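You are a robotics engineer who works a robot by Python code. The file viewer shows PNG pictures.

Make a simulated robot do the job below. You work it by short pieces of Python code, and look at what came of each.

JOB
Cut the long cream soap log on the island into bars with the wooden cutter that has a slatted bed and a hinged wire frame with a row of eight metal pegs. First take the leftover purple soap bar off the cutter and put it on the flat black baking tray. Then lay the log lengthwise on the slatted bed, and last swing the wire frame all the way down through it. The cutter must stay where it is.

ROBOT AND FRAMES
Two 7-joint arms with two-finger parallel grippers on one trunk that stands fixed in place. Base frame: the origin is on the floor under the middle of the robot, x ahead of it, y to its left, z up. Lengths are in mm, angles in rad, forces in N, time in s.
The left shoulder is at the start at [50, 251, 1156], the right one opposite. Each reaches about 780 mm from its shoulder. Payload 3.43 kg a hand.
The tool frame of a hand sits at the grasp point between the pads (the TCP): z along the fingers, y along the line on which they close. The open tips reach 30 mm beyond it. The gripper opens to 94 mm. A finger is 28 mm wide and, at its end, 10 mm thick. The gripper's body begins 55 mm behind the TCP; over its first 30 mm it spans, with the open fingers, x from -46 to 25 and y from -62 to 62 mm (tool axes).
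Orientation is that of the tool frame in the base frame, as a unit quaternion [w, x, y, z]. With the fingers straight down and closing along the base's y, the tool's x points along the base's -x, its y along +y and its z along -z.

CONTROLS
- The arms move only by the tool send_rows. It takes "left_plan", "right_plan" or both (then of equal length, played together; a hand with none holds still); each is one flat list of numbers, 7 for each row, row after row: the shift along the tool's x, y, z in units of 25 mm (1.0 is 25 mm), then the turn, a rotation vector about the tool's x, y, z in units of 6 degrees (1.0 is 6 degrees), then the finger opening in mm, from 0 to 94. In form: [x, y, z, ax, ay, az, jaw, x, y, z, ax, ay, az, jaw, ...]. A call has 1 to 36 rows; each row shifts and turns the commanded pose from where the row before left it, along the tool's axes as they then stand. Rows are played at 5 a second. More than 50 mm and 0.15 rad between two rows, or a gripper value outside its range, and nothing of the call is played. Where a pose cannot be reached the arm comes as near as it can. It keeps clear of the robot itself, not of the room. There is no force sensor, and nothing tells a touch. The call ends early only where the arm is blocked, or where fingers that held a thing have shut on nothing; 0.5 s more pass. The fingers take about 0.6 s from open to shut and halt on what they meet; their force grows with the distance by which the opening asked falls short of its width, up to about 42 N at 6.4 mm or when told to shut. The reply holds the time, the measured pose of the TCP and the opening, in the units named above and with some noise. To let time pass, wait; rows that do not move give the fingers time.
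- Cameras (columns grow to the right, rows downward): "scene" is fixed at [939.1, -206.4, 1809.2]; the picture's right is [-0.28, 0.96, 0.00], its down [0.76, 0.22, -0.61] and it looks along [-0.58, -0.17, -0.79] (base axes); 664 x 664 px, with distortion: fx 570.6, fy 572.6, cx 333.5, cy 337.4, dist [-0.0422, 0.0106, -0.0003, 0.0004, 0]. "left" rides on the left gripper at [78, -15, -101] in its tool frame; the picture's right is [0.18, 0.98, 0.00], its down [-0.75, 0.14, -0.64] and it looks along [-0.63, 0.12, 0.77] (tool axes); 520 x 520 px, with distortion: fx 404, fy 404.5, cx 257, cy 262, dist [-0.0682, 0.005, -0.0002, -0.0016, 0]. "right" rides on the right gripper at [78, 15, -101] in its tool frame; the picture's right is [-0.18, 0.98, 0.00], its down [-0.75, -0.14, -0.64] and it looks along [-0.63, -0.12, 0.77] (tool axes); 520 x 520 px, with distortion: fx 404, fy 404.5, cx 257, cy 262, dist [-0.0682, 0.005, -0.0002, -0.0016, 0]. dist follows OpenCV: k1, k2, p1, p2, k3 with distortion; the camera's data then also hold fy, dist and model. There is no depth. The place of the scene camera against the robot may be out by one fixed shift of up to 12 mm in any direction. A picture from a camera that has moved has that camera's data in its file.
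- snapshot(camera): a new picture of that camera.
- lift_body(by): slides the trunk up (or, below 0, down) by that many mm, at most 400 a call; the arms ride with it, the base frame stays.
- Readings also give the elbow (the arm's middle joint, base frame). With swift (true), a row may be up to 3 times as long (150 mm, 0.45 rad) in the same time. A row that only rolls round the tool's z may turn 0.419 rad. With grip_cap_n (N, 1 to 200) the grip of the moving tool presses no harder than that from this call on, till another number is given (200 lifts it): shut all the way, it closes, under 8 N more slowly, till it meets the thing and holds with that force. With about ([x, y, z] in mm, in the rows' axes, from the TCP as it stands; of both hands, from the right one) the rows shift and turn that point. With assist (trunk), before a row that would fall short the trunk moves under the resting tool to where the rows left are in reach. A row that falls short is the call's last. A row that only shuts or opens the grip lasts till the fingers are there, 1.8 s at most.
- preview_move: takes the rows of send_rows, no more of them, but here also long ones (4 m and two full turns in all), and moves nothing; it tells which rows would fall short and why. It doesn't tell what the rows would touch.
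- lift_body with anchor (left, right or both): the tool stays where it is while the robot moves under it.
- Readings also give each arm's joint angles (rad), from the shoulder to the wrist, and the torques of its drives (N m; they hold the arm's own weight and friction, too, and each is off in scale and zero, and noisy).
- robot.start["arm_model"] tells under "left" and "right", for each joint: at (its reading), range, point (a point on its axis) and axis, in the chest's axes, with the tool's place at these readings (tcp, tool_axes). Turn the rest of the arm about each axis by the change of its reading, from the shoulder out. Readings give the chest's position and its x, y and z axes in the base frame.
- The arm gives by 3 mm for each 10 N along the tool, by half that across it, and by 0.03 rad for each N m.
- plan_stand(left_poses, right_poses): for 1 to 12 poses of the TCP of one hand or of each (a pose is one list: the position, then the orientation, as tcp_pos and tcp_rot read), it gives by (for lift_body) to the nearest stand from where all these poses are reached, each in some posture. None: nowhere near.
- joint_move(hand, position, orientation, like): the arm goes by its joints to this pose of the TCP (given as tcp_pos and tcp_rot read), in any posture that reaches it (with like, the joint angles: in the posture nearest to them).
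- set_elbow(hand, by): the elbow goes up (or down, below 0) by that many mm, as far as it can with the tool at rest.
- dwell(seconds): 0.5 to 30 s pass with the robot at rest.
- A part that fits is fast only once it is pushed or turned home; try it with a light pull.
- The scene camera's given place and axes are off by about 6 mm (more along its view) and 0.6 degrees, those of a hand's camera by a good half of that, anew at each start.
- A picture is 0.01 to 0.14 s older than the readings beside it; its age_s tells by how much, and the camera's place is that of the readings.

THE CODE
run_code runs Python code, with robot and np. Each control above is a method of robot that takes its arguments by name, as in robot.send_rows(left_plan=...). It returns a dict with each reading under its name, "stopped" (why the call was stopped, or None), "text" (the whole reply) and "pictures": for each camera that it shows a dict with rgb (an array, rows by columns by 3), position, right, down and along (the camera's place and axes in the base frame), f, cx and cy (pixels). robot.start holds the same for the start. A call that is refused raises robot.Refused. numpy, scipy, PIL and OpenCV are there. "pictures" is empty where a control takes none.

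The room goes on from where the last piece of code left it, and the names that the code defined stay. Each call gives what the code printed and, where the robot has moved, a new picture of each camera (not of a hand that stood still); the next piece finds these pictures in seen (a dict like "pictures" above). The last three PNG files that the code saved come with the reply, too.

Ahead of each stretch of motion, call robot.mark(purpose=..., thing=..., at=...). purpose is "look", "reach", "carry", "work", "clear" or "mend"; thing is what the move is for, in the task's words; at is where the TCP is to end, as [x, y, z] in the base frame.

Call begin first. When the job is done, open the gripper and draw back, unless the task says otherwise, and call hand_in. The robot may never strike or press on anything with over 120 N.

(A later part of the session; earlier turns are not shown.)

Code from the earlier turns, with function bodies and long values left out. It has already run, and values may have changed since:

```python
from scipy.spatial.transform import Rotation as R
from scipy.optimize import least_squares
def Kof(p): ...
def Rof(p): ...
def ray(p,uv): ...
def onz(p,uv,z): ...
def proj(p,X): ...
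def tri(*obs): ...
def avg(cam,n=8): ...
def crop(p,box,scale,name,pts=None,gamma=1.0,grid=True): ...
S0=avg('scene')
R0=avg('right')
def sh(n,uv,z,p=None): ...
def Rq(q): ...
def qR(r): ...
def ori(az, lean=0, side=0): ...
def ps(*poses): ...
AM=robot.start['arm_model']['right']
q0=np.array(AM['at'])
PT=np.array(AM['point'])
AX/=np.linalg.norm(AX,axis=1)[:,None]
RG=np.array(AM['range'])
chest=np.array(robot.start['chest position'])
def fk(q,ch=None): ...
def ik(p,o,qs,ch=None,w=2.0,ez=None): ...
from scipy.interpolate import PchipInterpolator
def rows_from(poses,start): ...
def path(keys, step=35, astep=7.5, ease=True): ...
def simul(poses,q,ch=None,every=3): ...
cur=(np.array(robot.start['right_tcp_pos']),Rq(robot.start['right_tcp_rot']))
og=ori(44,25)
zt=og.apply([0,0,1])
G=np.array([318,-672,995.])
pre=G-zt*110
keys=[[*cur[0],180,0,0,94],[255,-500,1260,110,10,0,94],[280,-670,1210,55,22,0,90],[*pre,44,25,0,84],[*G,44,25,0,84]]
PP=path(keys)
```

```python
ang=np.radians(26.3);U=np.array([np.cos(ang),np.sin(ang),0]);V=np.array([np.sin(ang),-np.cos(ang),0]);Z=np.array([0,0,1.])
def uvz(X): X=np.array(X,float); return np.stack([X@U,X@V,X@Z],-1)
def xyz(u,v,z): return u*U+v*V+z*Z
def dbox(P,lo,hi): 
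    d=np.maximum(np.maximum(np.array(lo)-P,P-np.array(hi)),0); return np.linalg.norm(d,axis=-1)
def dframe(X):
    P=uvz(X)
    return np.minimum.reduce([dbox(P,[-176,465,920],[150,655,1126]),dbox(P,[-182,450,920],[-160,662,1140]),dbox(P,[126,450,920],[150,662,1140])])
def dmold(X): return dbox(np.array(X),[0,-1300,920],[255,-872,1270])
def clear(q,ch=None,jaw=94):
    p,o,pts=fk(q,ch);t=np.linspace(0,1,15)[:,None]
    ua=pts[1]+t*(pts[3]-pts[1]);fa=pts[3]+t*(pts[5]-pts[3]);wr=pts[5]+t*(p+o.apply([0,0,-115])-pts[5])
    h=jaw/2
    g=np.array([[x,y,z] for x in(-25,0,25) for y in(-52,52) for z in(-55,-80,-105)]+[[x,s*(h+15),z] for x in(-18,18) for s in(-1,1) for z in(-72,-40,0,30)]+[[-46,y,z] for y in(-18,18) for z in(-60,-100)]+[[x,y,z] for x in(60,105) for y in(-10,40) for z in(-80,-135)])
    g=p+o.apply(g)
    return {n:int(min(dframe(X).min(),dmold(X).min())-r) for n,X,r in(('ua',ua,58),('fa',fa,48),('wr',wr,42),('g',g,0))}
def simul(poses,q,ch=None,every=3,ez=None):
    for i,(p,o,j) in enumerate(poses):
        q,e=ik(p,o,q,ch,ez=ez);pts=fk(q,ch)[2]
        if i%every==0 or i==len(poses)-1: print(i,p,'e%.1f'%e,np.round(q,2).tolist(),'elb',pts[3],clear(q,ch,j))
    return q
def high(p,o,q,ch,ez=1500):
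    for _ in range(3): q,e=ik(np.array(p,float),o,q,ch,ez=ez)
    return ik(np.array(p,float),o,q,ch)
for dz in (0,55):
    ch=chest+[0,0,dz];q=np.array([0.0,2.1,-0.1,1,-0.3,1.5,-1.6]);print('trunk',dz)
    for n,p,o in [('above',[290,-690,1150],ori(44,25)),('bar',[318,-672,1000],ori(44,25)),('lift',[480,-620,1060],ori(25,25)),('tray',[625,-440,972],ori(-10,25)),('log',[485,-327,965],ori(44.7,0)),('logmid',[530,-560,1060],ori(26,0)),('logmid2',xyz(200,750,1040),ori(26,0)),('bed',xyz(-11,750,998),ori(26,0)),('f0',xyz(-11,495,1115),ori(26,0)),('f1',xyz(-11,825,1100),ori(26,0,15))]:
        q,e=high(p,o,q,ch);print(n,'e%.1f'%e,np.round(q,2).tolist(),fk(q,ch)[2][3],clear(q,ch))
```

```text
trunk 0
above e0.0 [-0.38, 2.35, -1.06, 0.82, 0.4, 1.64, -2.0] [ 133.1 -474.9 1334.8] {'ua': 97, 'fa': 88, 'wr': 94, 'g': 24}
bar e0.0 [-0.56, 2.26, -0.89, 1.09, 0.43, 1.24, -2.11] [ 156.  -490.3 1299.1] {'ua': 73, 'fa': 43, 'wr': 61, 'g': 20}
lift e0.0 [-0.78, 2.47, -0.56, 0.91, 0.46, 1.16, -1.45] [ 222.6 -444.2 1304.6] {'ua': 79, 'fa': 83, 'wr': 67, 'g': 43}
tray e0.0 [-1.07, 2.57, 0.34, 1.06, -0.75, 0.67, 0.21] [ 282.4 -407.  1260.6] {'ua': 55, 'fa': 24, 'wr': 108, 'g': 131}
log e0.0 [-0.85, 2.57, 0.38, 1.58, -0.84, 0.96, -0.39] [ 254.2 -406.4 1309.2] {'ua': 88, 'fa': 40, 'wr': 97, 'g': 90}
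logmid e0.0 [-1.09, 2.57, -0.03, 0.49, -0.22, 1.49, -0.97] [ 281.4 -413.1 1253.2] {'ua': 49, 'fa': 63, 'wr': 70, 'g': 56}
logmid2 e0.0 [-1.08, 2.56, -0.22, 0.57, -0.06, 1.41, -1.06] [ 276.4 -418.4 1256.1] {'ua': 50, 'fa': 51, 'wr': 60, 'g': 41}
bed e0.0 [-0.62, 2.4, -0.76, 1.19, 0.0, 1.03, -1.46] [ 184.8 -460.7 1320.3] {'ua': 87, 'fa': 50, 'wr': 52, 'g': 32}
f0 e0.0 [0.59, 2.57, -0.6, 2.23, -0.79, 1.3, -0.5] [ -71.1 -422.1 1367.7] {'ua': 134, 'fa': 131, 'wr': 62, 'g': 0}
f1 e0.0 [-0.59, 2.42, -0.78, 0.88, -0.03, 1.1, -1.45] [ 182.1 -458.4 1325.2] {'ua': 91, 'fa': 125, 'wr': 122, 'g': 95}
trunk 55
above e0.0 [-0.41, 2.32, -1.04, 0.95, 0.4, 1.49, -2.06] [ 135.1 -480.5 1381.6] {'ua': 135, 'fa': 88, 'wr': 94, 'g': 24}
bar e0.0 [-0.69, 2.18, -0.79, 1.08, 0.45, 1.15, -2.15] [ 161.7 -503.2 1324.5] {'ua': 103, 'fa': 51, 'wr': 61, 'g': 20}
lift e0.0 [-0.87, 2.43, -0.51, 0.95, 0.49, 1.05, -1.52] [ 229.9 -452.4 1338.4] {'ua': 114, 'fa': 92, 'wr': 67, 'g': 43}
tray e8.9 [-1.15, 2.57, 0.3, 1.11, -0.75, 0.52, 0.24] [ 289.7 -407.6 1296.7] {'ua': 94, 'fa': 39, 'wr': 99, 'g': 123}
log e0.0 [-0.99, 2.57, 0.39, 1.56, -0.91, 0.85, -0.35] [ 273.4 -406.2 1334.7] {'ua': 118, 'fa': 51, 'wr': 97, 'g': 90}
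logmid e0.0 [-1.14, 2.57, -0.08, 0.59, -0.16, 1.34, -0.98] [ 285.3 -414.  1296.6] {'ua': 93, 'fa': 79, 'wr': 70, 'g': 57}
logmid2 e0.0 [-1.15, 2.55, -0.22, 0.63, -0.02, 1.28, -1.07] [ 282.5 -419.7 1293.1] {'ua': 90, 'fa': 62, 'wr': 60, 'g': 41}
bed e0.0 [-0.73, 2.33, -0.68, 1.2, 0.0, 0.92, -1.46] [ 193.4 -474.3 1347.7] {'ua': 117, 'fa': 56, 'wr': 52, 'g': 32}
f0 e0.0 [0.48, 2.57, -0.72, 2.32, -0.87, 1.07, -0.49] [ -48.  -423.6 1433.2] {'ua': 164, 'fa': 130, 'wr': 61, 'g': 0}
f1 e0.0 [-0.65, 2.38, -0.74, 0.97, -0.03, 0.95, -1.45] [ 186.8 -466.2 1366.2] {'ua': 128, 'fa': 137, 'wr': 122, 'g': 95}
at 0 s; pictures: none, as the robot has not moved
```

```python
for dz in (30,50):
  ch=chest+[0,0,dz]
  for lean in (15,20,25):
    for x,y in ((605,-410),(620,-415)):
      for az in (-15,-40):
        q,e=high([x,y,972],ori(az,lean),np.array([-1.0,2.5,0.3,1,-0.7,0.7,0.2]),ch)
        print(dz,lean,x,y,az,'e%.1f'%e,np.round(q,2).tolist(),fk(q,ch)[2][3],clear(q,ch))
```

```text
30 15 605 -410 -15 e2.5 [-1.15, 2.57, 0.48, 1.06, -0.88, 0.85, 0.41] [ 290.7 -404.9 1273.7] {'ua': 72, 'fa': 41, 'wr': 129, 'g': 135}
30 15 605 -410 -40 e10.4 [-1.15, 2.57, 0.53, 1.1, -1.06, 0.91, 0.97] [ 291.  -404.1 1274.3] {'ua': 72, 'fa': 44, 'wr': 137, 'g': 130}
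30 15 620 -415 -15 e13.5 [-1.15, 2.57, 0.47, 1.04, -0.86, 0.82, 0.38] [ 290.7 -405.  1273.6] {'ua': 71, 'fa': 42, 'wr': 128, 'g': 136}
30 15 620 -415 -40 e21.0 [-1.15, 2.57, 0.52, 1.08, -1.04, 0.88, 0.94] [ 290.9 -404.3 1274.2] {'ua': 72, 'fa': 44, 'wr': 135, 'g': 132}
30 20 605 -410 -15 e0.0 [-1.11, 2.57, 0.41, 1.15, -0.93, 0.72, 0.48] [ 286.3 -405.8 1283.5] {'ua': 79, 'fa': 40, 'wr': 120, 'g': 131}
30 20 605 -410 -40 e4.2 [-1.15, 2.57, 0.54, 1.14, -1.19, 0.88, 1.08] [ 291.  -403.9 1274.5] {'ua': 72, 'fa': 42, 'wr': 137, 'g': 133}
30 20 620 -415 -15 e4.1 [-1.15, 2.57, 0.46, 1.07, -0.92, 0.75, 0.44] [ 290.6 -405.1 1273.5] {'ua': 71, 'fa': 39, 'wr': 126, 'g': 139}
30 20 620 -415 -40 e14.6 [-1.15, 2.57, 0.53, 1.12, -1.17, 0.84, 1.05] [ 291.  -404.1 1274.3] {'ua': 72, 'fa': 42, 'wr': 136, 'g': 135}
30 25 605 -410 -15 e0.0 [-1.06, 2.57, 0.35, 1.25, -1.02, 0.59, 0.6] [ 281.1 -406.8 1293.8] {'ua': 85, 'fa': 38, 'wr': 108, 'g': 126}
30 25 605 -410 -40 e0.0 [-1.15, 2.57, 0.54, 1.2, -1.34, 0.84, 1.22] [ 290.5 -404.  1275.8] {'ua': 73, 'fa': 39, 'wr': 136, 'g': 135}
30 25 620 -415 -15 e0.0 [-1.12, 2.57, 0.42, 1.15, -1.0, 0.63, 0.53] [ 287.8 -405.8 1279.8] {'ua': 76, 'fa': 36, 'wr': 119, 'g': 137}
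30 25 620 -415 -40 e9.4 [-1.15, 2.57, 0.53, 1.16, -1.31, 0.81, 1.18] [ 291.  -404.  1274.4] {'ua': 72, 'fa': 39, 'wr': 136, 'g': 138}
50 15 605 -410 -15 e9.7 [-1.15, 2.57, 0.43, 1.11, -0.87, 0.76, 0.42] [ 290.5 -405.6 1293.1] {'ua': 90, 'fa': 49, 'wr': 121, 'g': 129}
50 15 605 -410 -40 e17.3 [-1.15, 2.57, 0.48, 1.14, -1.05, 0.83, 0.99] [ 290.7 -404.9 1293.7] {'ua': 91, 'fa': 52, 'wr': 129, 'g': 124}
50 15 620 -415 -15 e20.6 [-1.15, 2.57, 0.42, 1.09, -0.85, 0.74, 0.4] [ 290.4 -405.8 1293. ] {'ua': 90, 'fa': 50, 'wr': 120, 'g': 130}
50 15 620 -415 -40 e27.8 [-1.15, 2.57, 0.47, 1.12, -1.03, 0.8, 0.97] [ 290.7 -405.  1293.5] {'ua': 91, 'fa': 53, 'wr': 128, 'g': 127}
50 20 605 -410 -15 e0.7 [-1.15, 2.57, 0.42, 1.15, -0.94, 0.68, 0.5] [ 290.4 -405.7 1293. ] {'ua': 90, 'fa': 45, 'wr': 119, 'g': 131}
50 20 605 -410 -40 e11.6 [-1.15, 2.57, 0.49, 1.19, -1.19, 0.79, 1.12] [ 290.8 -404.7 1293.8] {'ua': 91, 'fa': 50, 'wr': 129, 'g': 127}
50 20 620 -415 -15 e11.7 [-1.15, 2.57, 0.41, 1.12, -0.92, 0.66, 0.46] [ 290.4 -405.9 1292.9] {'ua': 90, 'fa': 46, 'wr': 118, 'g': 132}
50 20 620 -415 -40 e22.0 [-1.15, 2.57, 0.48, 1.16, -1.17, 0.77, 1.08] [ 290.7 -404.9 1293.6] {'ua': 91, 'fa': 50, 'wr': 128, 'g': 129}
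50 25 605 -410 -15 e0.0 [-1.11, 2.57, 0.36, 1.24, -1.05, 0.55, 0.62] [ 286.3 -406.6 1302.1] {'ua': 96, 'fa': 42, 'wr': 108, 'g': 126}
50 25 605 -410 -40 e7.1 [-1.15, 2.57, 0.49, 1.24, -1.35, 0.76, 1.26] [ 290.8 -404.6 1293.9] {'ua': 91, 'fa': 46, 'wr': 127, 'g': 129}
50 25 620 -415 -15 e3.6 [-1.15, 2.57, 0.4, 1.16, -1.01, 0.58, 0.56] [ 290.3 -406.  1292.8] {'ua': 90, 'fa': 42, 'wr': 115, 'g': 134}
50 25 620 -415 -40 e17.2 [-1.15, 2.57, 0.48, 1.21, -1.32, 0.73, 1.22] [ 290.7 -404.8 1293.7] {'ua': 91, 'fa': 47, 'wr': 127, 'g': 131}
at 0 s; pictures: none, as the robot has not moved
```

```python
pA=np.array([305,-690,1195.]);oA=ori(44,25)
qA,e=high(pA,oA,np.array([-0.38,2.35,-1.06,0.82,0.4,1.64,-2.0]),chest);print(np.round(qA,2).tolist(),e)
for t in np.linspace(0,1,11):
    q=q0+t*(qA-q0);p,o,pts=fk(q);print(round(t,1),p,o.apply([0,0,100]),pts[3],clear(q))
simul(path([[*pA,44,25,0,94],[312,-680,1075,44,25,0,80],[318,-672,998,44,25,0,80]]),qA,every=1)
```

```text
[-0.45, 2.32, -1.0, 0.57, 0.42, 1.81, -1.89] 0.010726080597107153
0.0 [ 196.4 -279.2 1285.1] [   0.   -0. -100.] [  -0.8 -458.3 1364. ] {'ua': 114, 'fa': 180, 'wr': 250, 'g': 144}
0.1 [ 227.6 -293.9 1288.2] [-13.3  20.2 -97. ] [  17.4 -460.5 1365.5] {'ua': 112, 'fa': 179, 'wr': 228, 'g': 129}
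0.2 [ 261.4 -317.8 1285.5] [-20.2  39.2 -89.8] [  35.  -462.9 1365.2] {'ua': 111, 'fa': 178, 'wr': 208, 'g': 113}
0.3 [ 294.3 -350.9 1275.8] [-20.2  55.1 -80.9] [  52.  -465.3 1363.3] {'ua': 109, 'fa': 175, 'wr': 188, 'g': 97}
0.4 [ 322.3 -392.5 1259.8] [-14.3  66.7 -73.1] [  68.  -467.8 1359.9] {'ua': 107, 'fa': 172, 'wr': 164, 'g': 83}
0.5 [ 341.8 -441.1 1239.6] [ -4.2  72.9 -68.3] [  83.  -470.3 1355.4] {'ua': 104, 'fa': 168, 'wr': 142, 'g': 67}
0.6 [ 350.8 -494.1 1218.4] [  7.6  73.6 -67.3] [  96.9 -472.7 1349.9] {'ua': 102, 'fa': 165, 'wr': 128, 'g': 51}
0.7 [ 349.  -548.6 1200.3] [ 18.6  68.7 -70.2] [ 109.8 -475.  1343.8] {'ua': 100, 'fa': 161, 'wr': 121, 'g': 33}
0.8 [ 338.2 -601.5 1188.9] [ 26.9  59.  -76.1] [ 121.6 -477.1 1337. ] {'ua': 98, 'fa': 125, 'wr': 128, 'g': 29}
0.9 [ 321.9 -649.5 1187. ] [ 31.   45.5 -83.5] [ 132.4 -478.9 1330. ] {'ua': 94, 'fa': 107, 'wr': 113, 'g': 30}
1.0 [ 305. -690. 1195.] [ 30.4  29.4 -90.6] [ 142.4 -480.5 1322.8] {'ua': 89, 'fa': 111, 'wr': 108, 'g': 53}
0 [ 305.8 -688.8 1178.5] e0.0 [-0.43, 2.33, -1.01, 0.67, 0.41, 1.74, -1.92] elb [ 141.8 -477.2 1327.6] {'ua': 92, 'fa': 102, 'wr': 104, 'g': 45}
1 [ 307.6 -686.2 1145.6] e0.0 [-0.43, 2.35, -1.01, 0.81, 0.41, 1.63, -1.97] elb [ 142.5 -474.3 1330.9] {'ua': 94, 'fa': 90, 'wr': 96, 'g': 32}
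2 [ 309.5 -683.4 1112.8] e0.0 [-0.44, 2.35, -1.0, 0.91, 0.41, 1.52, -2.01] elb [ 144.5 -474.9 1329.1] {'ua': 93, 'fa': 85, 'wr': 91, 'g': 32}
3 [ 311.7 -680.5 1079.9] e0.0 [-0.46, 2.33, -0.98, 0.98, 0.42, 1.43, -2.04] elb [ 147.3 -477.7 1323.8] {'ua': 89, 'fa': 87, 'wr': 80, 'g': 31}
4 [ 314.  -677.3 1047.1] e0.0 [-0.5, 2.31, -0.95, 1.04, 0.42, 1.35, -2.07] elb [ 150.6 -482.2 1315.5] {'ua': 84, 'fa': 78, 'wr': 67, 'g': 30}
5 [ 316.6 -673.8 1014.4] e0.0 [-0.54, 2.27, -0.91, 1.08, 0.43, 1.27, -2.1] elb [ 154.1 -487.8 1304.6] {'ua': 76, 'fa': 53, 'wr': 62, 'g': 28}
6 [ 318. -672.  998.] e0.0 [-0.57, 2.25, -0.88, 1.09, 0.43, 1.23, -2.11] elb [ 156.  -490.9 1298.1] {'ua': 72, 'fa': 41, 'wr': 61, 'g': 27}
at 0 s; pictures: none, as the robot has not moved
```

```python
pA=np.array([308,-672,1215.])
qA,e=high(pA,oA,qA,chest);print(np.round(qA,2).tolist(),e)
cl=[clear(q0+t*(qA-q0))['g'] for t in np.linspace(0,1,21)];print(cl)
assert min(cl)>40 and e<1
robot.mark(purpose='reach',thing='purple soap bar',at=[318,-672,998])
r=robot.joint_move(hand='right',position=pA.tolist(),orientation=qR(oA),like=qA.tolist());print(r['text'])
R1=avg('right');crop(R1,(0,0,520,400),2.4,'a.png')
```

```text
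[-0.39, 2.4, -1.02, 0.67, 0.42, 1.8, -1.88] 0.005562688031035324
[144, 136, 129, 121, 113, 106, 98, 92, 86, 79, 73, 66, 59, 48, 38, 46, 44, 44, 45, 50, 60]
Traceback (most recent call last):
  File "code9", line 5, in <module>
    assert min(cl)>40 and e<1
           ^^^^^^^^^^^^^^^^^^
AssertionError
at 0 s; pictures: none, as the robot has not moved
```

```python
robot.mark(purpose='reach',thing='purple soap bar',at=[318,-672,998])
r=robot.joint_move(hand='right',position=pA.tolist(),orientation=qR(oA),like=qA.tolist());print(r['text'])
R1=avg('right');crop(R1,(0,0,520,400),2.4,'a.png')
```

```text
clock: 3.0
left_tcp_pos: [273.1, -54.7, 1285.6]
left_tcp_rot: [0.0, 0.0, 1.0, -0.001]
left_opening: 94.0
left_joint angles: [2.229, -0.105, -1.161, 1.271, -0.979, 2.009, -1.491]
left_joint torques: [8.81, 4.48, 4.38, -2.27, 0.01, -0.16, -0.03]
left_elbow: [277.7, 202.2, 1341.8]
right_tcp_pos: [308.4, -672.6, 1215.5]
right_tcp_rot: [-0.083, 0.905, 0.366, 0.2]
right_opening: 94.3
right_joint angles: [-0.365, 2.379, -0.949, 0.658, 0.335, 1.794, -1.843]
right_joint torques: [5.91, 12.43, 0.92, -4.13, 0.32, 0.16, 0.0]
right_elbow: [134.5, -469.6, 1343.9]
trunk travel left (down, up): [-372.0, 60.0]
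chest position: [1.0, 0.7, 1156.9]
chest axes: [[1.0, 0.0, -0.0001], [0.0, 1.0, 0.0], [0.0001, 0.0, 1.0]]
at 3 s; pictures: scene, right, a.png
```

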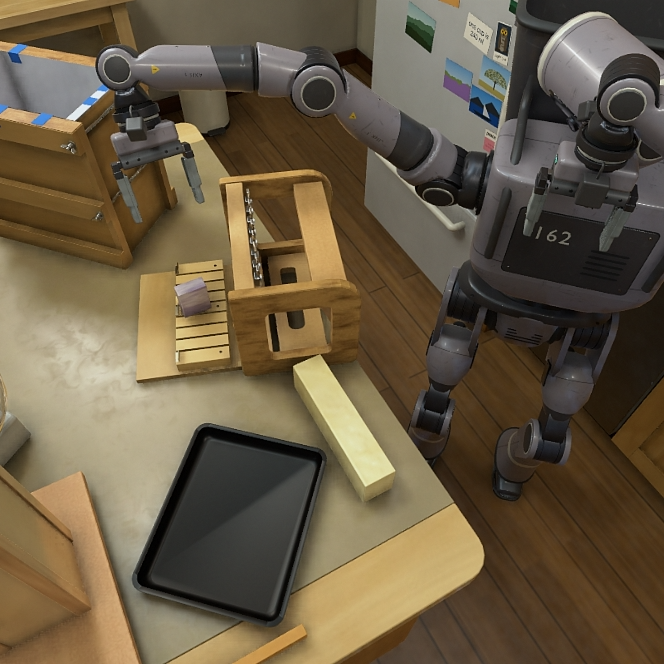

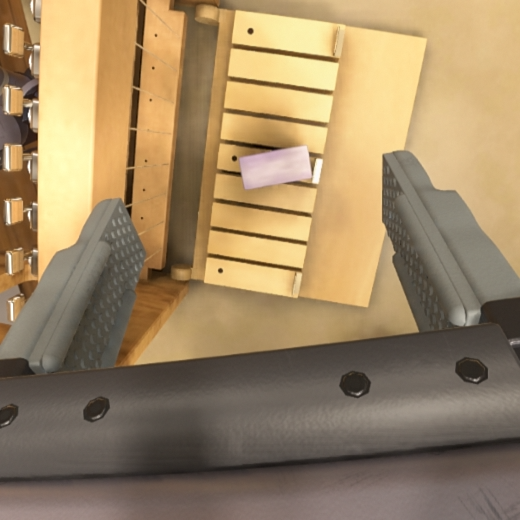

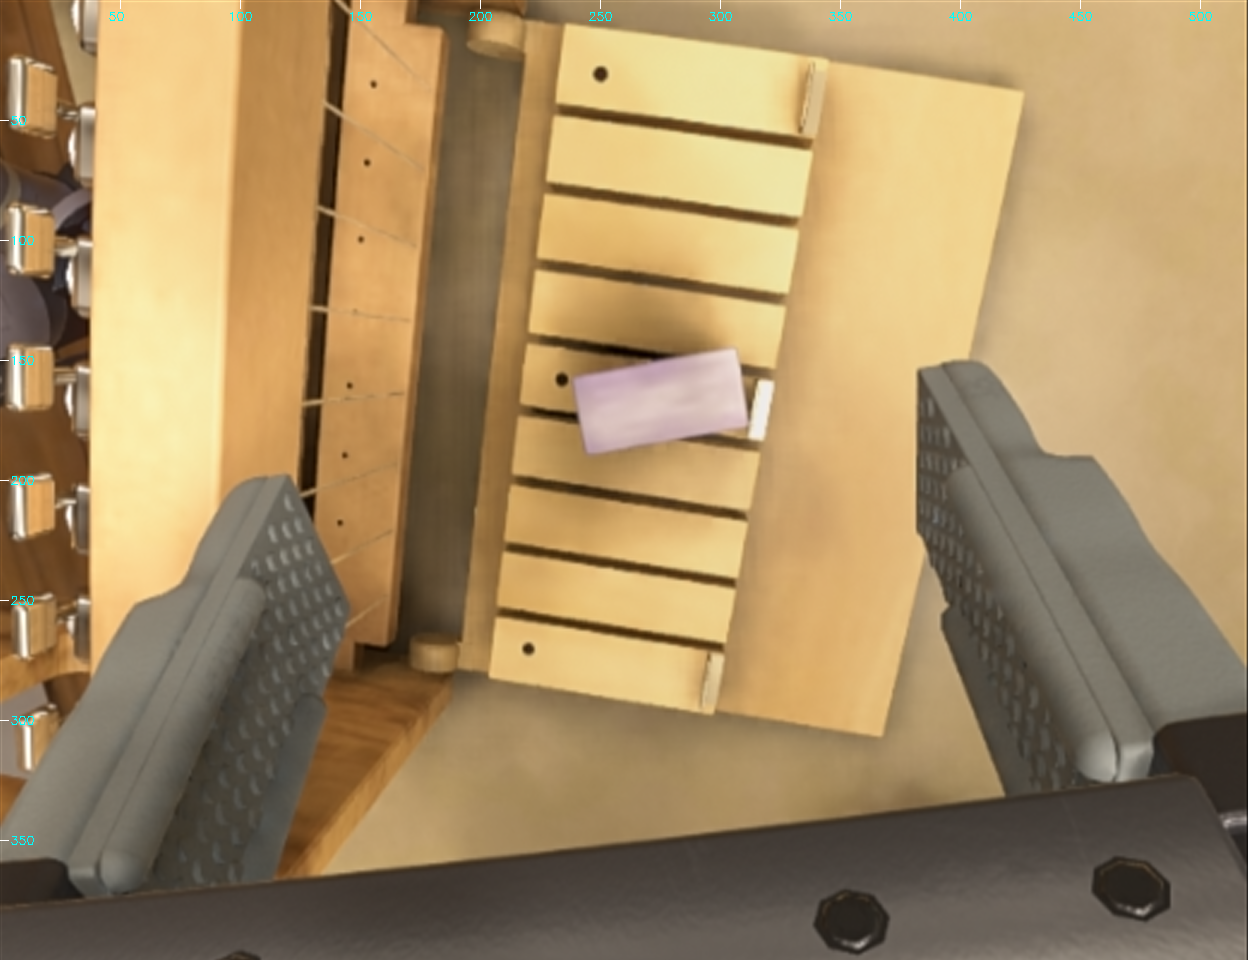

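```python
S1=avg('scene')
def pose(r,h='right'): return np.array(r[h+'_tcp_pos']),Rq(r[h+'_tcp_rot'])
VIEW={'S':S0,'R0':R0,'R1':R1}
OBS={
'scN':{'S':(220.2,351.3),'R1':(250.2,30.8)},
'scM':{'S':(217.4,305.6),'R0':(6.3,193.4),'R1':(234,158)},
'scF':{'S':(214.8,265.1),'R1':(220.2,270.4)},
'b2':{'S':(135.8,379.5),'R1':(426.5,38.3)},
'b1':{'S':(140.3,274.6),'R1':(367.5,307)},
's2':{'S':(222,259),'R1':(204,282.3)},
's3':{'S':(229.5,357),'R1':(235,10)},
'p1':{'S':(178,295.5),'R1':(306.7,145)},
'p2':{'S':(205.6,285.5),'R1':(238.5,157)},
'p3':{'S':(201,276.3),'R1':(244.5,189.3)},
'p4':{'S':(173.5,286),'R1':(312,177)},
'l1':{'S':(366,486.7),'R0':(325.5,328)},
'l2':{'S':(395.3,471.3),'R0':(349,308)},
'l2b':{'S':(393,487.7),'R0':(344,278)},
}
TIPS=[(pose(robot.start),-1,(385,173)),(pose(robot.start),1,(451.5,185)),(pose(robot.start,'left'),-1,(526.5,236)),(pose(robot.start,'left'),1,(603,251))]
def adj(p,d):
    q=dict(p);Rm=Rof(p);u_,_,v_=np.linalg.svd(Rm);Rm=u_@v_
    q['position']=np.array(p['position'])+Rm.T@d[:3];Rn=R.from_rotvec(d[3:]).as_matrix()@Rm
    q['right'],q['down'],q['along']=Rn;return q
def ba(show=True):
    global dS,dH,PTS
    names=list(OBS);X0=np.array([tri(*[(VIEW[v],uv) for v,uv in OBS[n].items()])[0] for n in names])
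    def f(x):
        C={v:adj(p,x[:6] if v[0]=='S' else x[6:12]) for v,p in VIEW.items()};X=x[12:].reshape(-1,3)
        res=[x[:3]/7,x[3:6]/0.008,x[6:9]/2.5,x[9:12]/0.005]
        for n,P in zip(names,X):
            for v,uv in OBS[n].items(): res.append((proj(C[v],P)[0]-uv)/(0.5 if v[0]=='S' else 0.9))
        for (p,o),s,uv in TIPS:
            sx=np.sign(o.apply([1,0,0])@(S0['position']-p))
            res.append((proj(C['S'],p+o.apply([7*sx,s*51,30]))[0]-uv)/1.5)
        return np.concatenate(res)
    s=least_squares(f,np.r_[np.zeros(12),X0.ravel()],x_scale=np.r_[[1,1,1,.001,.001,.001]*2,np.ones(X0.size)],loss='soft_l1',f_scale=2)
    dS,dH=s.x[:6],s.x[6:12];PTS=dict(zip(names,s.x[12:].reshape(-1,3)))
    print('cost',s.cost,'dS',dS[:3],np.degrees(dS[3:]).round(2).tolist(),'dH',dH[:3],np.degrees(dH[3:]).round(2).tolist(),'max res',np.abs(s.fun).max())
    if show:
        for n in names: print(n,PTS[n],uvz(PTS[n]))
ba()
crop(S1,(100,140,220,240),8,'a.png',pts=proj(adj(S1,dS),[pose(r)[0]+pose(r)[1].apply([7,s*51,30]) for s in(-1,1)]))
crop(R1,(150,0,360,110),5.5,'b.png',gamma=0.9)
crop(R1,(120,130,340,330),5.5,'c.png',gamma=0.9)
```

```text
cost 4.553297253983313 dS [ 3.4 -2.3  0.9] [0.37, -0.23, 0.29] dH [ 0.   0.3 -2.2] [-0.01, 0.01, 0.14] max res 1.4599401880901344
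scN [ 405.6 -573.8  951.9] [109.4 694.1 951.9]
scM [ 305.2 -623.2  950.8] [ -2.5 693.9 950.8]
scF [ 204.6 -673.4  950.5] [-114.9  694.3  950.5]
b2 [ 495.8 -706.9  929.9] [131.3 853.4 929.9]
b1 [ 256.5 -826.2  928. ] [-136.1  854.4  928. ]
s2 [ 183.5 -666.5  949.8] [-130.8  678.8  949.8]
s3 [ 412.4 -552.6  951.5] [124.9 678.1 951.5]
p1 [ 351.5 -671.3 1016.3] [  17.7  757.5 1016.3]
p2 [ 313.7 -632.7 1015.9] [   0.9  706.2 1015.9]
p3 [ 295.5 -650.7 1016.5] [ -23.4  714.2 1016.5]
p4 [ 334.1 -688.8 1018.1] [  -5.7  765.6 1018.1]
l1 [ 594.1 -248.3  982.2] [422.6 485.8 982.2]
l2 [ 556.8 -211.2  982. ] [405.6 436.  982. ]
l2b [ 556.6 -208.7  918.1] [406.5 433.7 918.1]
at 3 s; pictures: a.png, b.png, c.png
```

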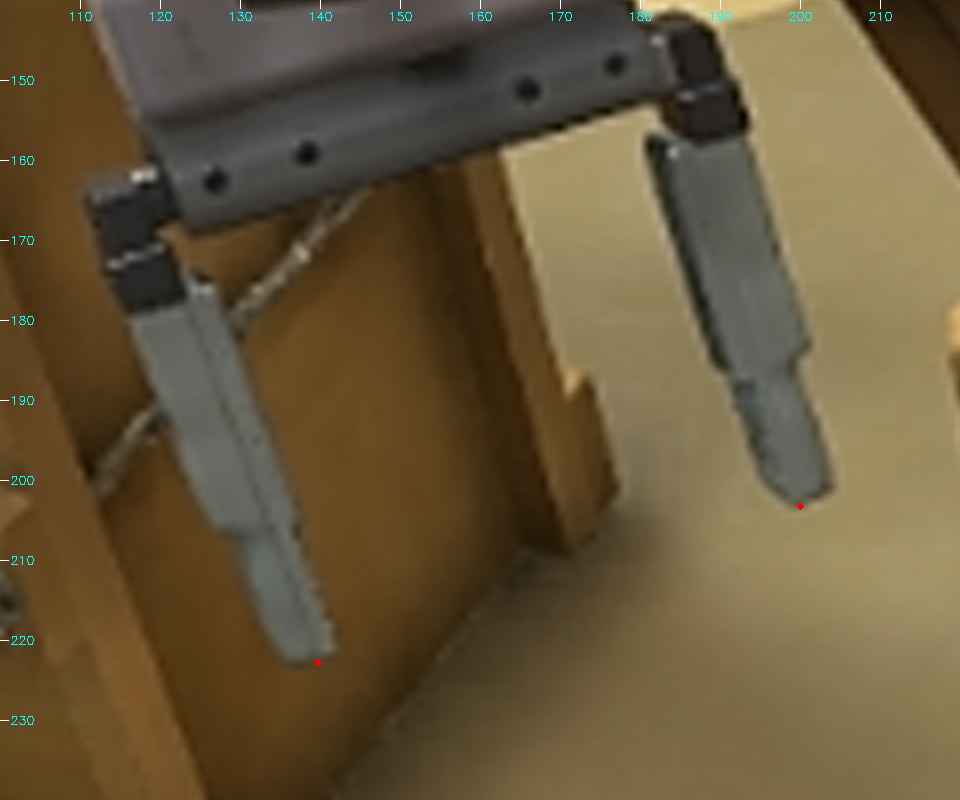

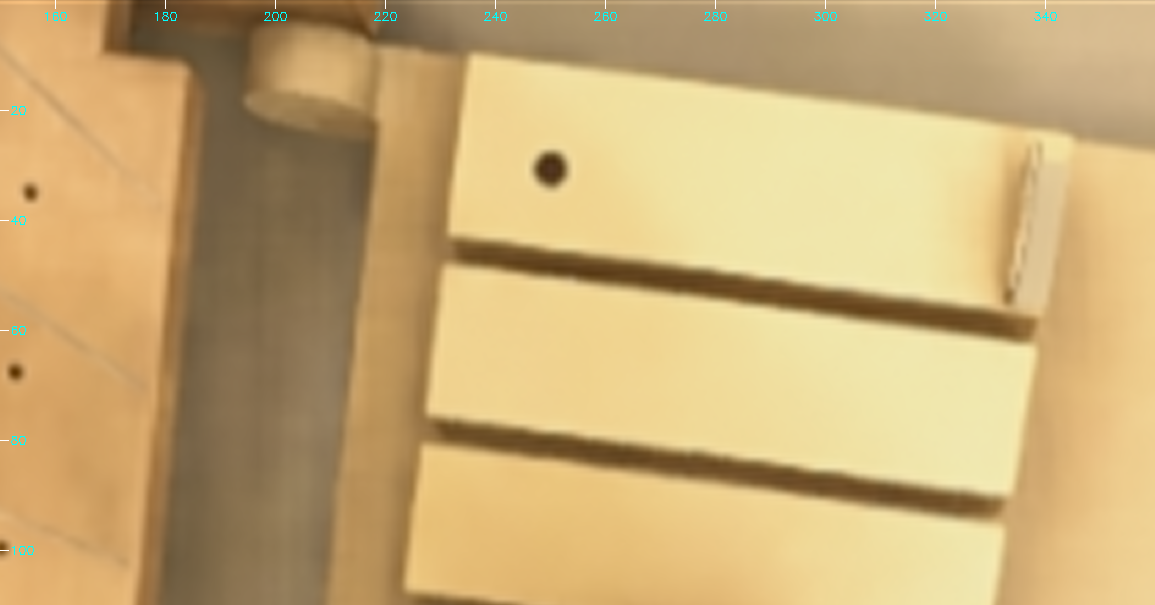

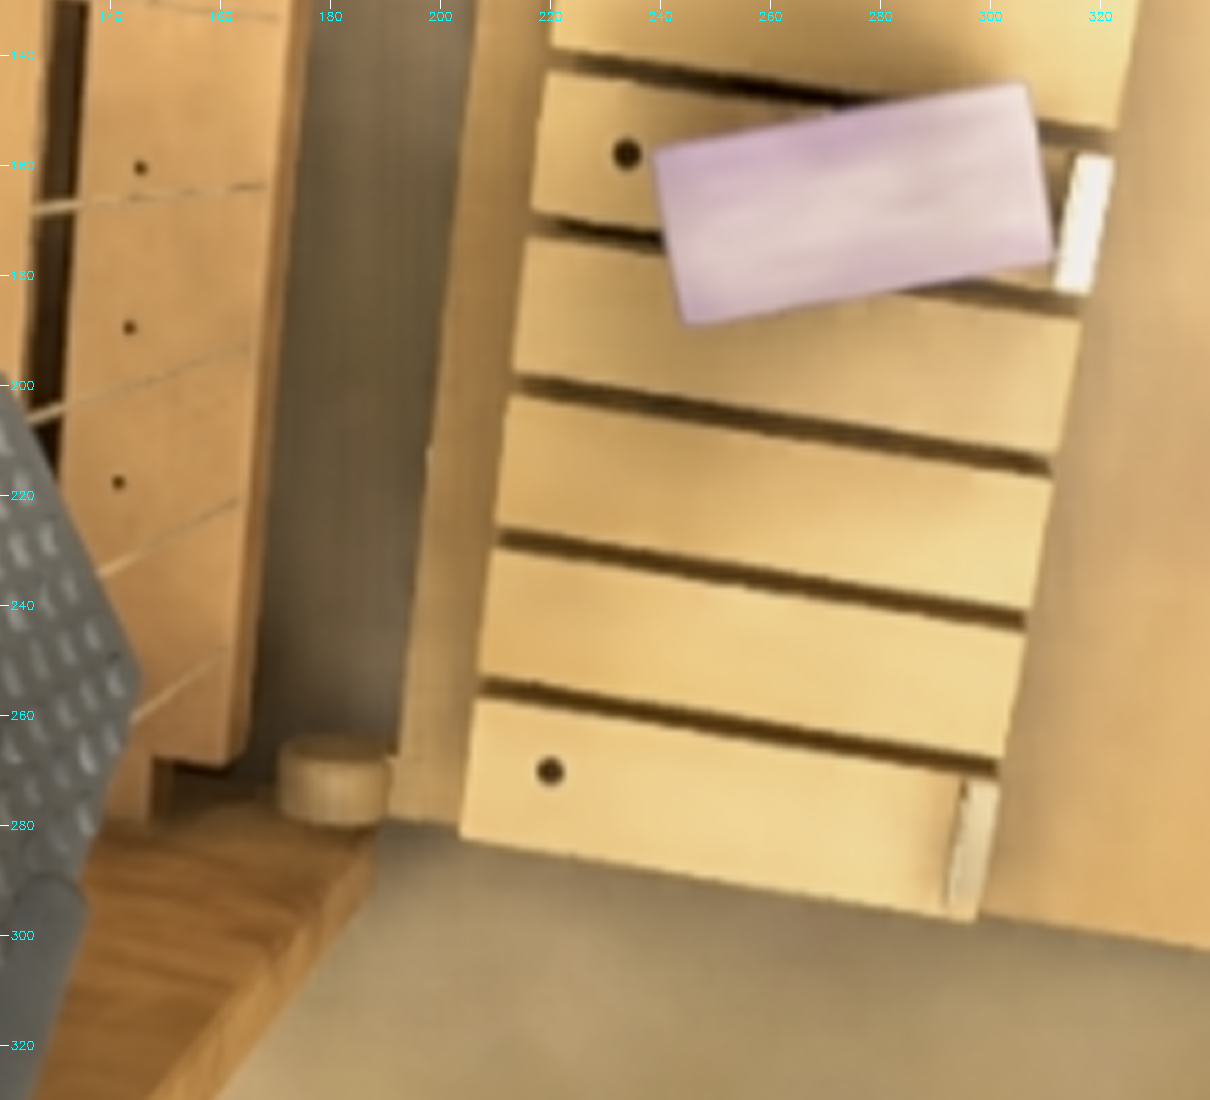

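```python
def state(r):
    q=np.array(r['right_joint angles']);ch=np.array(r['chest position'])
    print('stopped',r['stopped'],'t',r['clock'],'tcp',r['right_tcp_pos'],'uvz',uvz(r['right_tcp_pos']),'open',r['right_opening'],'\n q',r['right_joint angles'],'tq',r['right_joint torques'],'elb',r['right_elbow'],'chest',ch[2],clear(q,ch,r['right_opening']))
    p,o=pose(r);print(' err vs cmd',p-cur[0],np.degrees((cur[1].inv()*o).as_rotvec()))
def go(poses,**kw):
    global cur,r
    r=robot.send_rows(right_plan=rows_from(poses,cur),**kw)
    cur=(np.array(poses[-1][0],float),poses[-1][1]);state(r)
    if r['stopped']: print(r['text'])
    return r
cur=(pA.copy(),oA)
GB=np.array([321.8,-662.8,1002.])
go(path([[*pA,44,25,0,94],[317,-667,1130,45,25,0,82],[GB[0],GB[1],1062,45,25,0,78]],step=35))
R2=avg('right');crop(R2,(0,0,520,400),2.4,'a.png',pts=proj(adj(R2,dH),[PTS[k] for k in('p1','p2','p3','p4','scM','scF')]))
```

```text
stopped None t 4.7 tcp [321.7, -661.5, 1061.0] uvz [  -4.7  735.6 1061. ] open 76.8 
 q [-0.414, 2.335, -0.906, 1.101, 0.328, 1.325, -2.011] tq [7.16, 12.4, 0.96, -4.19, 0.38, 0.29, -0.01] elb [138.5, -475.9, 1329.2] chest 1156.5 {'ua': 93, 'fa': 88, 'wr': 61, 'g': 20}
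 err vs cmd [-0.1  1.3 -1. ] [ 0.1 -0.   0.1]
at 5 s; pictures: scene, right, a.png
```

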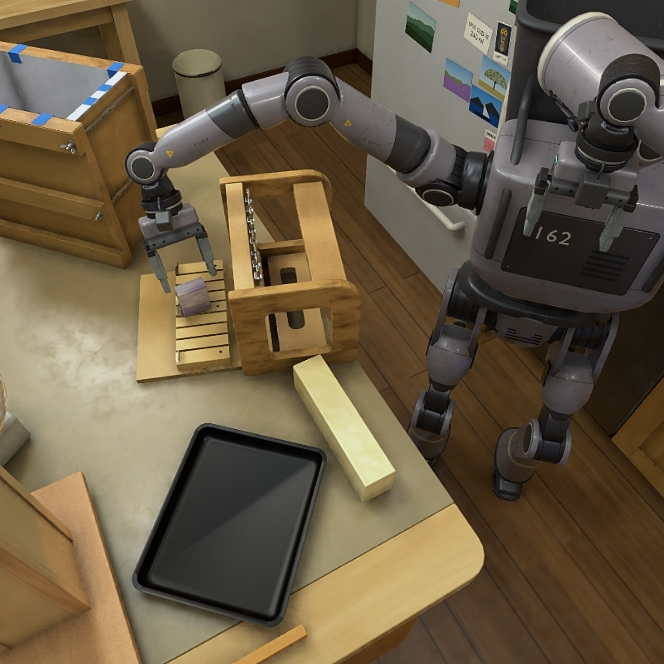

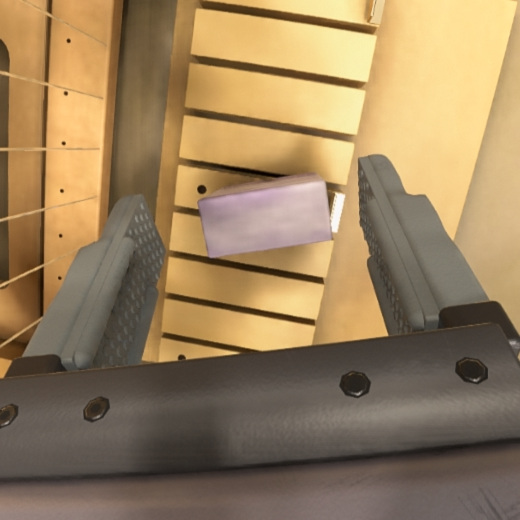

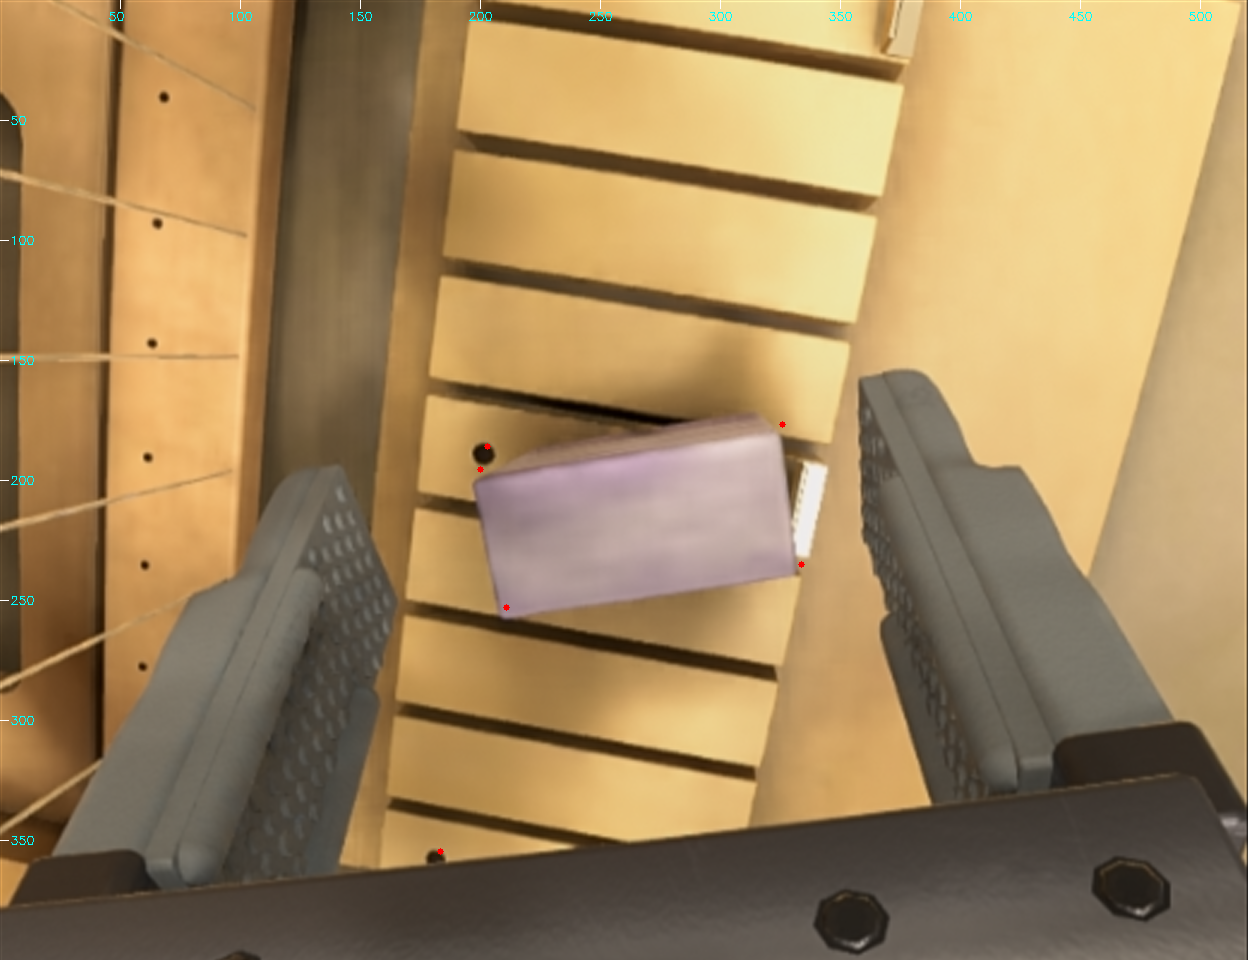

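```python
VIEW['R2']=R2
for n,uv in dict(scM=(201.4,188.8),scF=(181.4,357.8),p1=(325,180),p2=(197.3,199.5),p3=(208.5,257.7),p4=(332.7,239.3)).items(): OBS[n]['R2']=uv
ba()
bc=np.mean([PTS[k] for k in('p1','p2','p3','p4')],0);print(bc)
GB=np.array([bc[0]-2,bc[1]-2,1002.])
go([(GB+[0,0,35],ori(45,25),77),(GB+[0,0,12],ori(45,25),77),(GB,ori(45,25),77),(GB,ori(45,25),0)],grip_cap_n=18)
SA=adj(S0,dS)
for n,uv in dict(t1=(200,420),t2=(330,449),t3=(280,630),t4=(129,587)).items(): sh(n,uv,938,SA)
for n,uv in dict(i1=(206,438),i2=(316,463),i3=(274,614),i4=(148,580)).items(): sh(n,uv,921,SA)
keys=[[*GB,45,25,0,0],[*(GB+xyz(6,4,38)),45,25,0,0],[*xyz(150,745,1075),36,25,0,0],[*xyz(290,700,1070),12,25,0,0],[608,-412,1010,-8,25,0,0]]
PP=path(keys)
simul(PP,np.array(r['right_joint angles']),every=1,ez=1400)
print(robot.preview_move(right_plan=rows_from(PP+[(np.array([608,-412,970.]),ori(-8,25),0)],cur))['text'])
```

```text
cost 7.932147364202385 dS [ 3.  -0.5  2.9] [0.16, -0.23, 0.14] dH [ 0.4 -1.8 -2.7] [0.37, 0.2, 0.12] max res 1.7909944313506305
scN [ 404.3 -574.2  954.6] [108.  693.9 954.6]
scM [ 304.4 -623.   954.2] [ -3.2 693.4 954.2]
scF [ 204.8 -672.5  955.7] [-114.3  693.6  955.7]
b2 [ 493.5 -706.7  932.5] [129.3 852.2 932.5]
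b1 [ 256.5 -823.9  934. ] [-135.1  852.3  934. ]
s2 [ 183.9 -665.8  954.4] [-130.1  678.3  954.4]
s3 [ 411.  -553.2  954. ] [123.4 678.  954. ]
p1 [ 350.9 -670.7 1019.9] [  17.4  756.8 1019.9]
p2 [ 313.3 -632.3 1019.6] [   0.7  705.7 1019.6]
p3 [ 295.2 -650.2 1020.5] [ -23.5  713.7 1020.5]
p4 [ 333.7 -688.  1022.1] [  -5.7  764.6 1022.1]
l1 [ 593.6 -250.   985. ] [421.4 487.1 985. ]
l2 [ 556.5 -213.   984.5] [404.5 437.5 984.5]
l2b [ 556.2 -210.7  921.3] [405.3 435.4 921.3]
[ 323.3 -660.3 1020.5]
stopped None t 7.2 tcp [320.5, -661.7, 1001.9] uvz [  -5.9  735.2 1001.9] open 59.0 
 q [-0.489, 2.251, -0.846, 1.134, 0.328, 1.206, -2.059] tq [7.11, 12.56, 0.96, -3.46, 0.25, 0.14, 0.01] elb [146.5, -490.3, 1304.7] chest 1156.0 {'ua': 76, 'fa': 43, 'wr': 54, 'g': 28}
 err vs cmd [-0.8  0.6 -0.1] [0.2 0.1 0.1]
t1 [ 539.  -557.3  938. ]
t2 [ 527.1 -326.5  938. ]
t3 [ 810.9 -314.4  938. ]
t4 [ 820.8 -543.   938. ]
i1 [ 560.5 -539.7  921. ]
i2 [ 550.3 -344.1  921. ]
i3 [ 791.  -331.9  921. ]
i4 [ 801.3 -527.2  921. ]
0 [ 322.8 -663.  1018.3] e1.2 [-0.52, 2.31, -0.9, 1.13, 0.42, 1.25, -2.1] elb [ 155.7 -481.2 1313.7] {'ua': 82, 'fa': 56, 'wr': 54, 'g': 32}
1 [ 335.6 -661.9 1047. ] e1.1 [-0.52, 2.35, -0.89, 1.08, 0.43, 1.31, -2.05] elb [ 159.8 -474.1 1321. ] {'ua': 87, 'fa': 79, 'wr': 62, 'g': 36}
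2 [ 363.9 -651.8 1059.7] e1.1 [-0.56, 2.38, -0.83, 1.05, 0.44, 1.32, -1.96] elb [ 171.6 -466.4 1323.1] {'ua': 89, 'fa': 88, 'wr': 68, 'g': 40}
3 [ 393.2 -639.1 1067. ] e1.1 [-0.6, 2.42, -0.77, 1.03, 0.45, 1.3, -1.87] elb [ 184.  -458.4 1323.7] {'ua': 90, 'fa': 93, 'wr': 71, 'g': 41}
4 [ 422.4 -625.  1071.9] e1.1 [-0.65, 2.45, -0.7, 1.01, 0.46, 1.28, -1.78] elb [ 196.6 -450.3 1323.1] {'ua': 90, 'fa': 96, 'wr': 72, 'g': 41}
5 [ 451.2 -609.6 1074.6] e1.2 [-0.69, 2.48, -0.64, 0.99, 0.46, 1.25, -1.68] elb [ 209.1 -441.7 1321.8] {'ua': 90, 'fa': 96, 'wr': 65, 'g': 32}
6 [ 478.7 -591.8 1074.9] e1.2 [-0.73, 2.52, -0.58, 0.98, 0.47, 1.21, -1.58] elb [ 220.9 -431.7 1321.4] {'ua': 91, 'fa': 90, 'wr': 52, 'g': 29}
7 [ 504.4 -571.6 1074.4] e1.1 [-0.75, 2.57, -0.52, 1.0, 0.45, 1.13, -1.44] elb [ 229.9 -420.8 1323.5] {'ua': 94, 'fa': 78, 'wr': 43, 'g': 23}
8 [ 528.6 -549.5 1073.5] e1.0 [-0.74, 2.57, -0.38, 1.03, 0.3, 1.03, -1.23] elb [ 230.  -418.7 1325.5] {'ua': 95, 'fa': 71, 'wr': 37, 'g': 25}
9 [ 550.8 -525.5 1072.1] e0.9 [-0.74, 2.57, -0.24, 1.06, 0.13, 0.94, -0.99] elb [ 231.3 -416.5 1326.3] {'ua': 96, 'fa': 66, 'wr': 43, 'g': 37}
10 [ 570.1 -499.1 1070. ] e0.8 [-0.74, 2.57, -0.1, 1.1, -0.06, 0.86, -0.72] elb [ 233.5 -414.2 1326.1] {'ua': 96, 'fa': 70, 'wr': 59, 'g': 62}
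11 [ 585.4 -472.1 1060.3] e0.8 [-0.77, 2.57, 0.03, 1.14, -0.27, 0.78, -0.42] elb [ 238.7 -412.  1322.5] {'ua': 94, 'fa': 72, 'wr': 77, 'g': 80}
12 [ 596.9 -447.4 1042.2] e0.9 [-0.81, 2.57, 0.15, 1.19, -0.48, 0.72, -0.14] elb [ 247.2 -410.1 1314.3] {'ua': 90, 'fa': 66, 'wr': 91, 'g': 102}
13 [ 605.1 -423.8 1021. ] e1.1 [-0.87, 2.57, 0.25, 1.22, -0.7, 0.69, 0.15] elb [ 257.  -408.4 1303.3] {'ua': 84, 'fa': 57, 'wr': 103, 'g': 119}
14 [ 608. -412. 1010.] e1.1 [-0.91, 2.57, 0.31, 1.24, -0.82, 0.68, 0.3] elb [ 262.1 -407.5 1296.8] {'ua': 80, 'fa': 52, 'wr': 108, 'g': 126}
every row is in reach
at 7 s; pictures: scene, right
```

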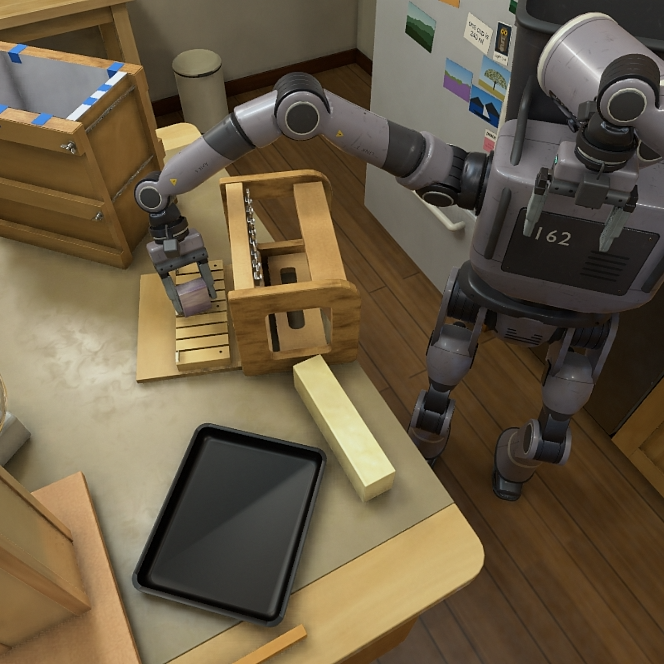

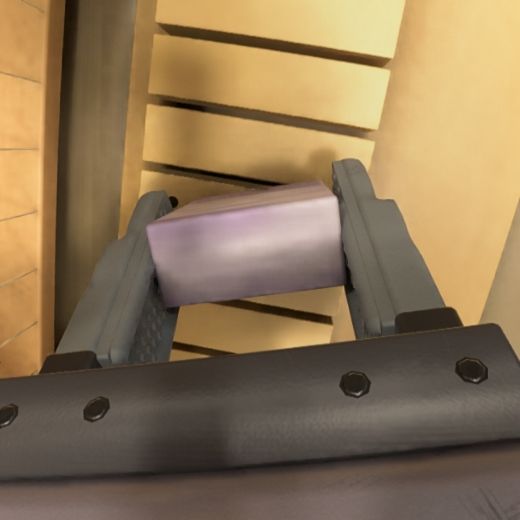

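```python
s=robot.snapshot(camera='right');print(s['text'])
R3=avg('right');crop(R3,(100,130,420,380),3.5,'a.png',pts=proj(adj(R3,dH),[PTS[k] for k in('p1','p2','p3','p4','scM')]),gamma=0.8)
```

```text
taken
at 7 s; pictures: a.png
```

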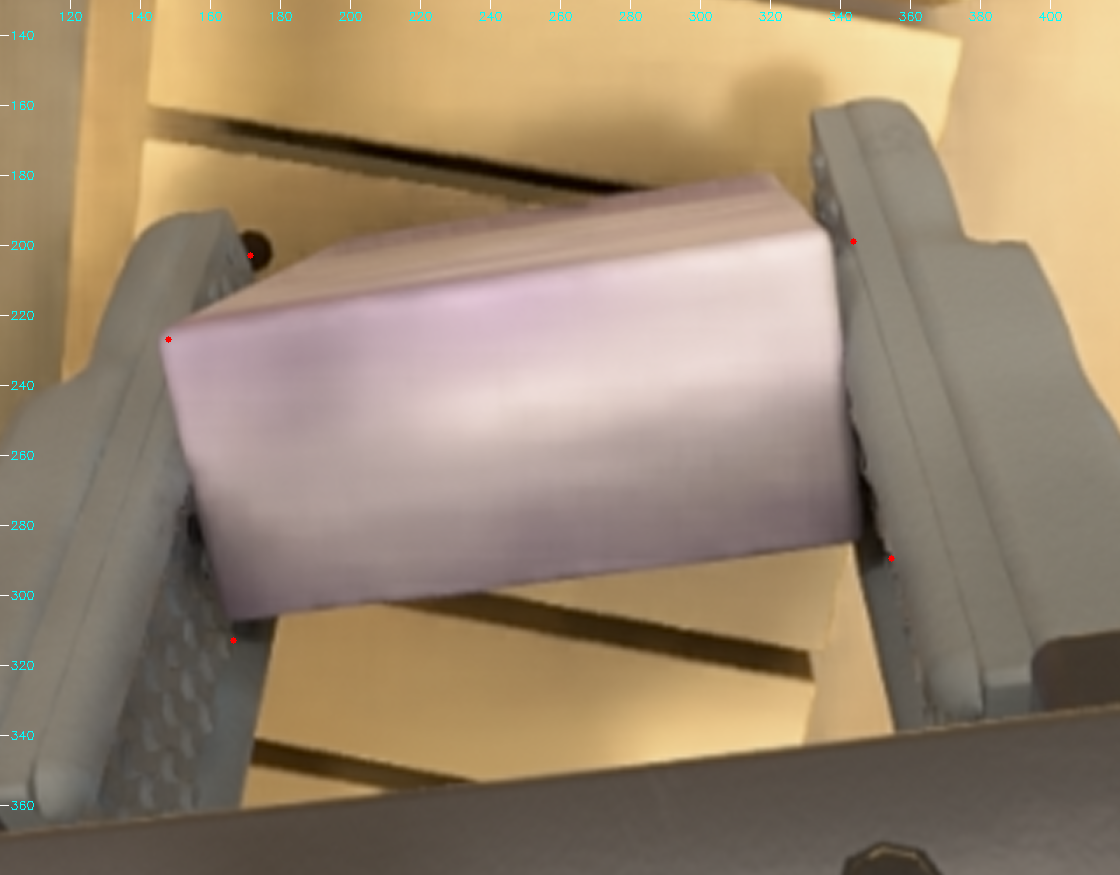

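```python
TB=np.array([610,-412,1000.])
keys=[[*GB,45,25,0,0],[*(GB+xyz(5,4,38)),45,25,0,0],[*xyz(150,750,1082),39,25,0,0],[*xyz(295,708,1080),16,25,0,0],[*TB,-6,25,0,0]]
PP=path(keys,step=36,astep=7.5)
simul(PP,np.array(r['right_joint angles']),every=2,ez=1400)
t=robot.preview_move(right_plan=rows_from(PP+[(TB-[0,0,32],ori(-6,25),0)],cur))['text'];print(t)
if t.startswith('every'):
    robot.mark(purpose='carry',thing='purple soap bar',at=[610,-412,971])
    go(PP)
    R4=avg('right');S4=avg('scene');crop(S4,(120,330,400,640),3.5,'a.png',gamma=0.6);crop(R4,(0,0,520,400),2.2,'b.png',gamma=0.6)
```

```text
0 [ 322.6 -663.3 1019.1] e1.2 [-0.52, 2.31, -0.9, 1.13, 0.42, 1.25, -2.1] elb [ 155.6 -481.2 1313.8] {'ua': 82, 'fa': 57, 'wr': 54, 'g': 32}
2 [ 365.4 -652.2 1064. ] e1.1 [-0.56, 2.38, -0.83, 1.03, 0.44, 1.34, -1.96] elb [ 172.2 -466.3 1322.8] {'ua': 89, 'fa': 91, 'wr': 71, 'g': 41}
4 [ 427.3 -626.3 1078.7] e1.3 [-0.67, 2.44, -0.68, 0.95, 0.45, 1.33, -1.78] elb [ 199.7 -451.8 1318.5] {'ua': 87, 'fa': 100, 'wr': 79, 'g': 46}
6 [ 487.2 -592.9 1081.9] e1.5 [-0.77, 2.51, -0.55, 0.89, 0.46, 1.27, -1.58] elb [ 226.7 -434.5 1311.9] {'ua': 85, 'fa': 93, 'wr': 61, 'g': 35}
8 [ 540.9 -549.8 1081.3] e1.3 [-0.8, 2.57, -0.35, 0.91, 0.32, 1.12, -1.26] elb [ 240.5 -418.4 1314. ] {'ua': 88, 'fa': 78, 'wr': 51, 'g': 38}
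10 [ 582.5 -495.7 1078.7] e1.0 [-0.79, 2.57, -0.04, 1.01, -0.08, 0.92, -0.73] elb [ 241.5 -413.3 1318. ] {'ua': 92, 'fa': 80, 'wr': 74, 'g': 74}
12 [ 604.2 -444.9 1039.3] e1.0 [-0.85, 2.57, 0.18, 1.14, -0.47, 0.74, -0.19] elb [ 252.9 -409.7 1307.4] {'ua': 86, 'fa': 65, 'wr': 96, 'g': 109}
14 [ 610. -412. 1000.] e1.2 [-0.93, 2.57, 0.31, 1.23, -0.79, 0.66, 0.24] elb [ 265.6 -407.5 1291.4] {'ua': 76, 'fa': 45, 'wr': 106, 'g': 128}
every row is in reach
stopped None t 10.7 tcp [608.6, -413.1, 1000.7] uvz [ 362.6  640.  1000.7] open 58.9 
 q [-0.941, 2.562, 0.321, 1.216, -0.794, 0.672, 0.241] tq [14.92, 3.76, 3.89, -4.09, 0.01, -0.48, -0.09] elb [263.6, -410.9, 1287.0] chest 1156.0 {'ua': 75, 'fa': 44, 'wr': 106, 'g': 128}
 err vs cmd [-1.4 -1.1  0.7] [-0.  -0.  -0.1]
at 11 s; pictures: scene, right, a.png, b.png
```

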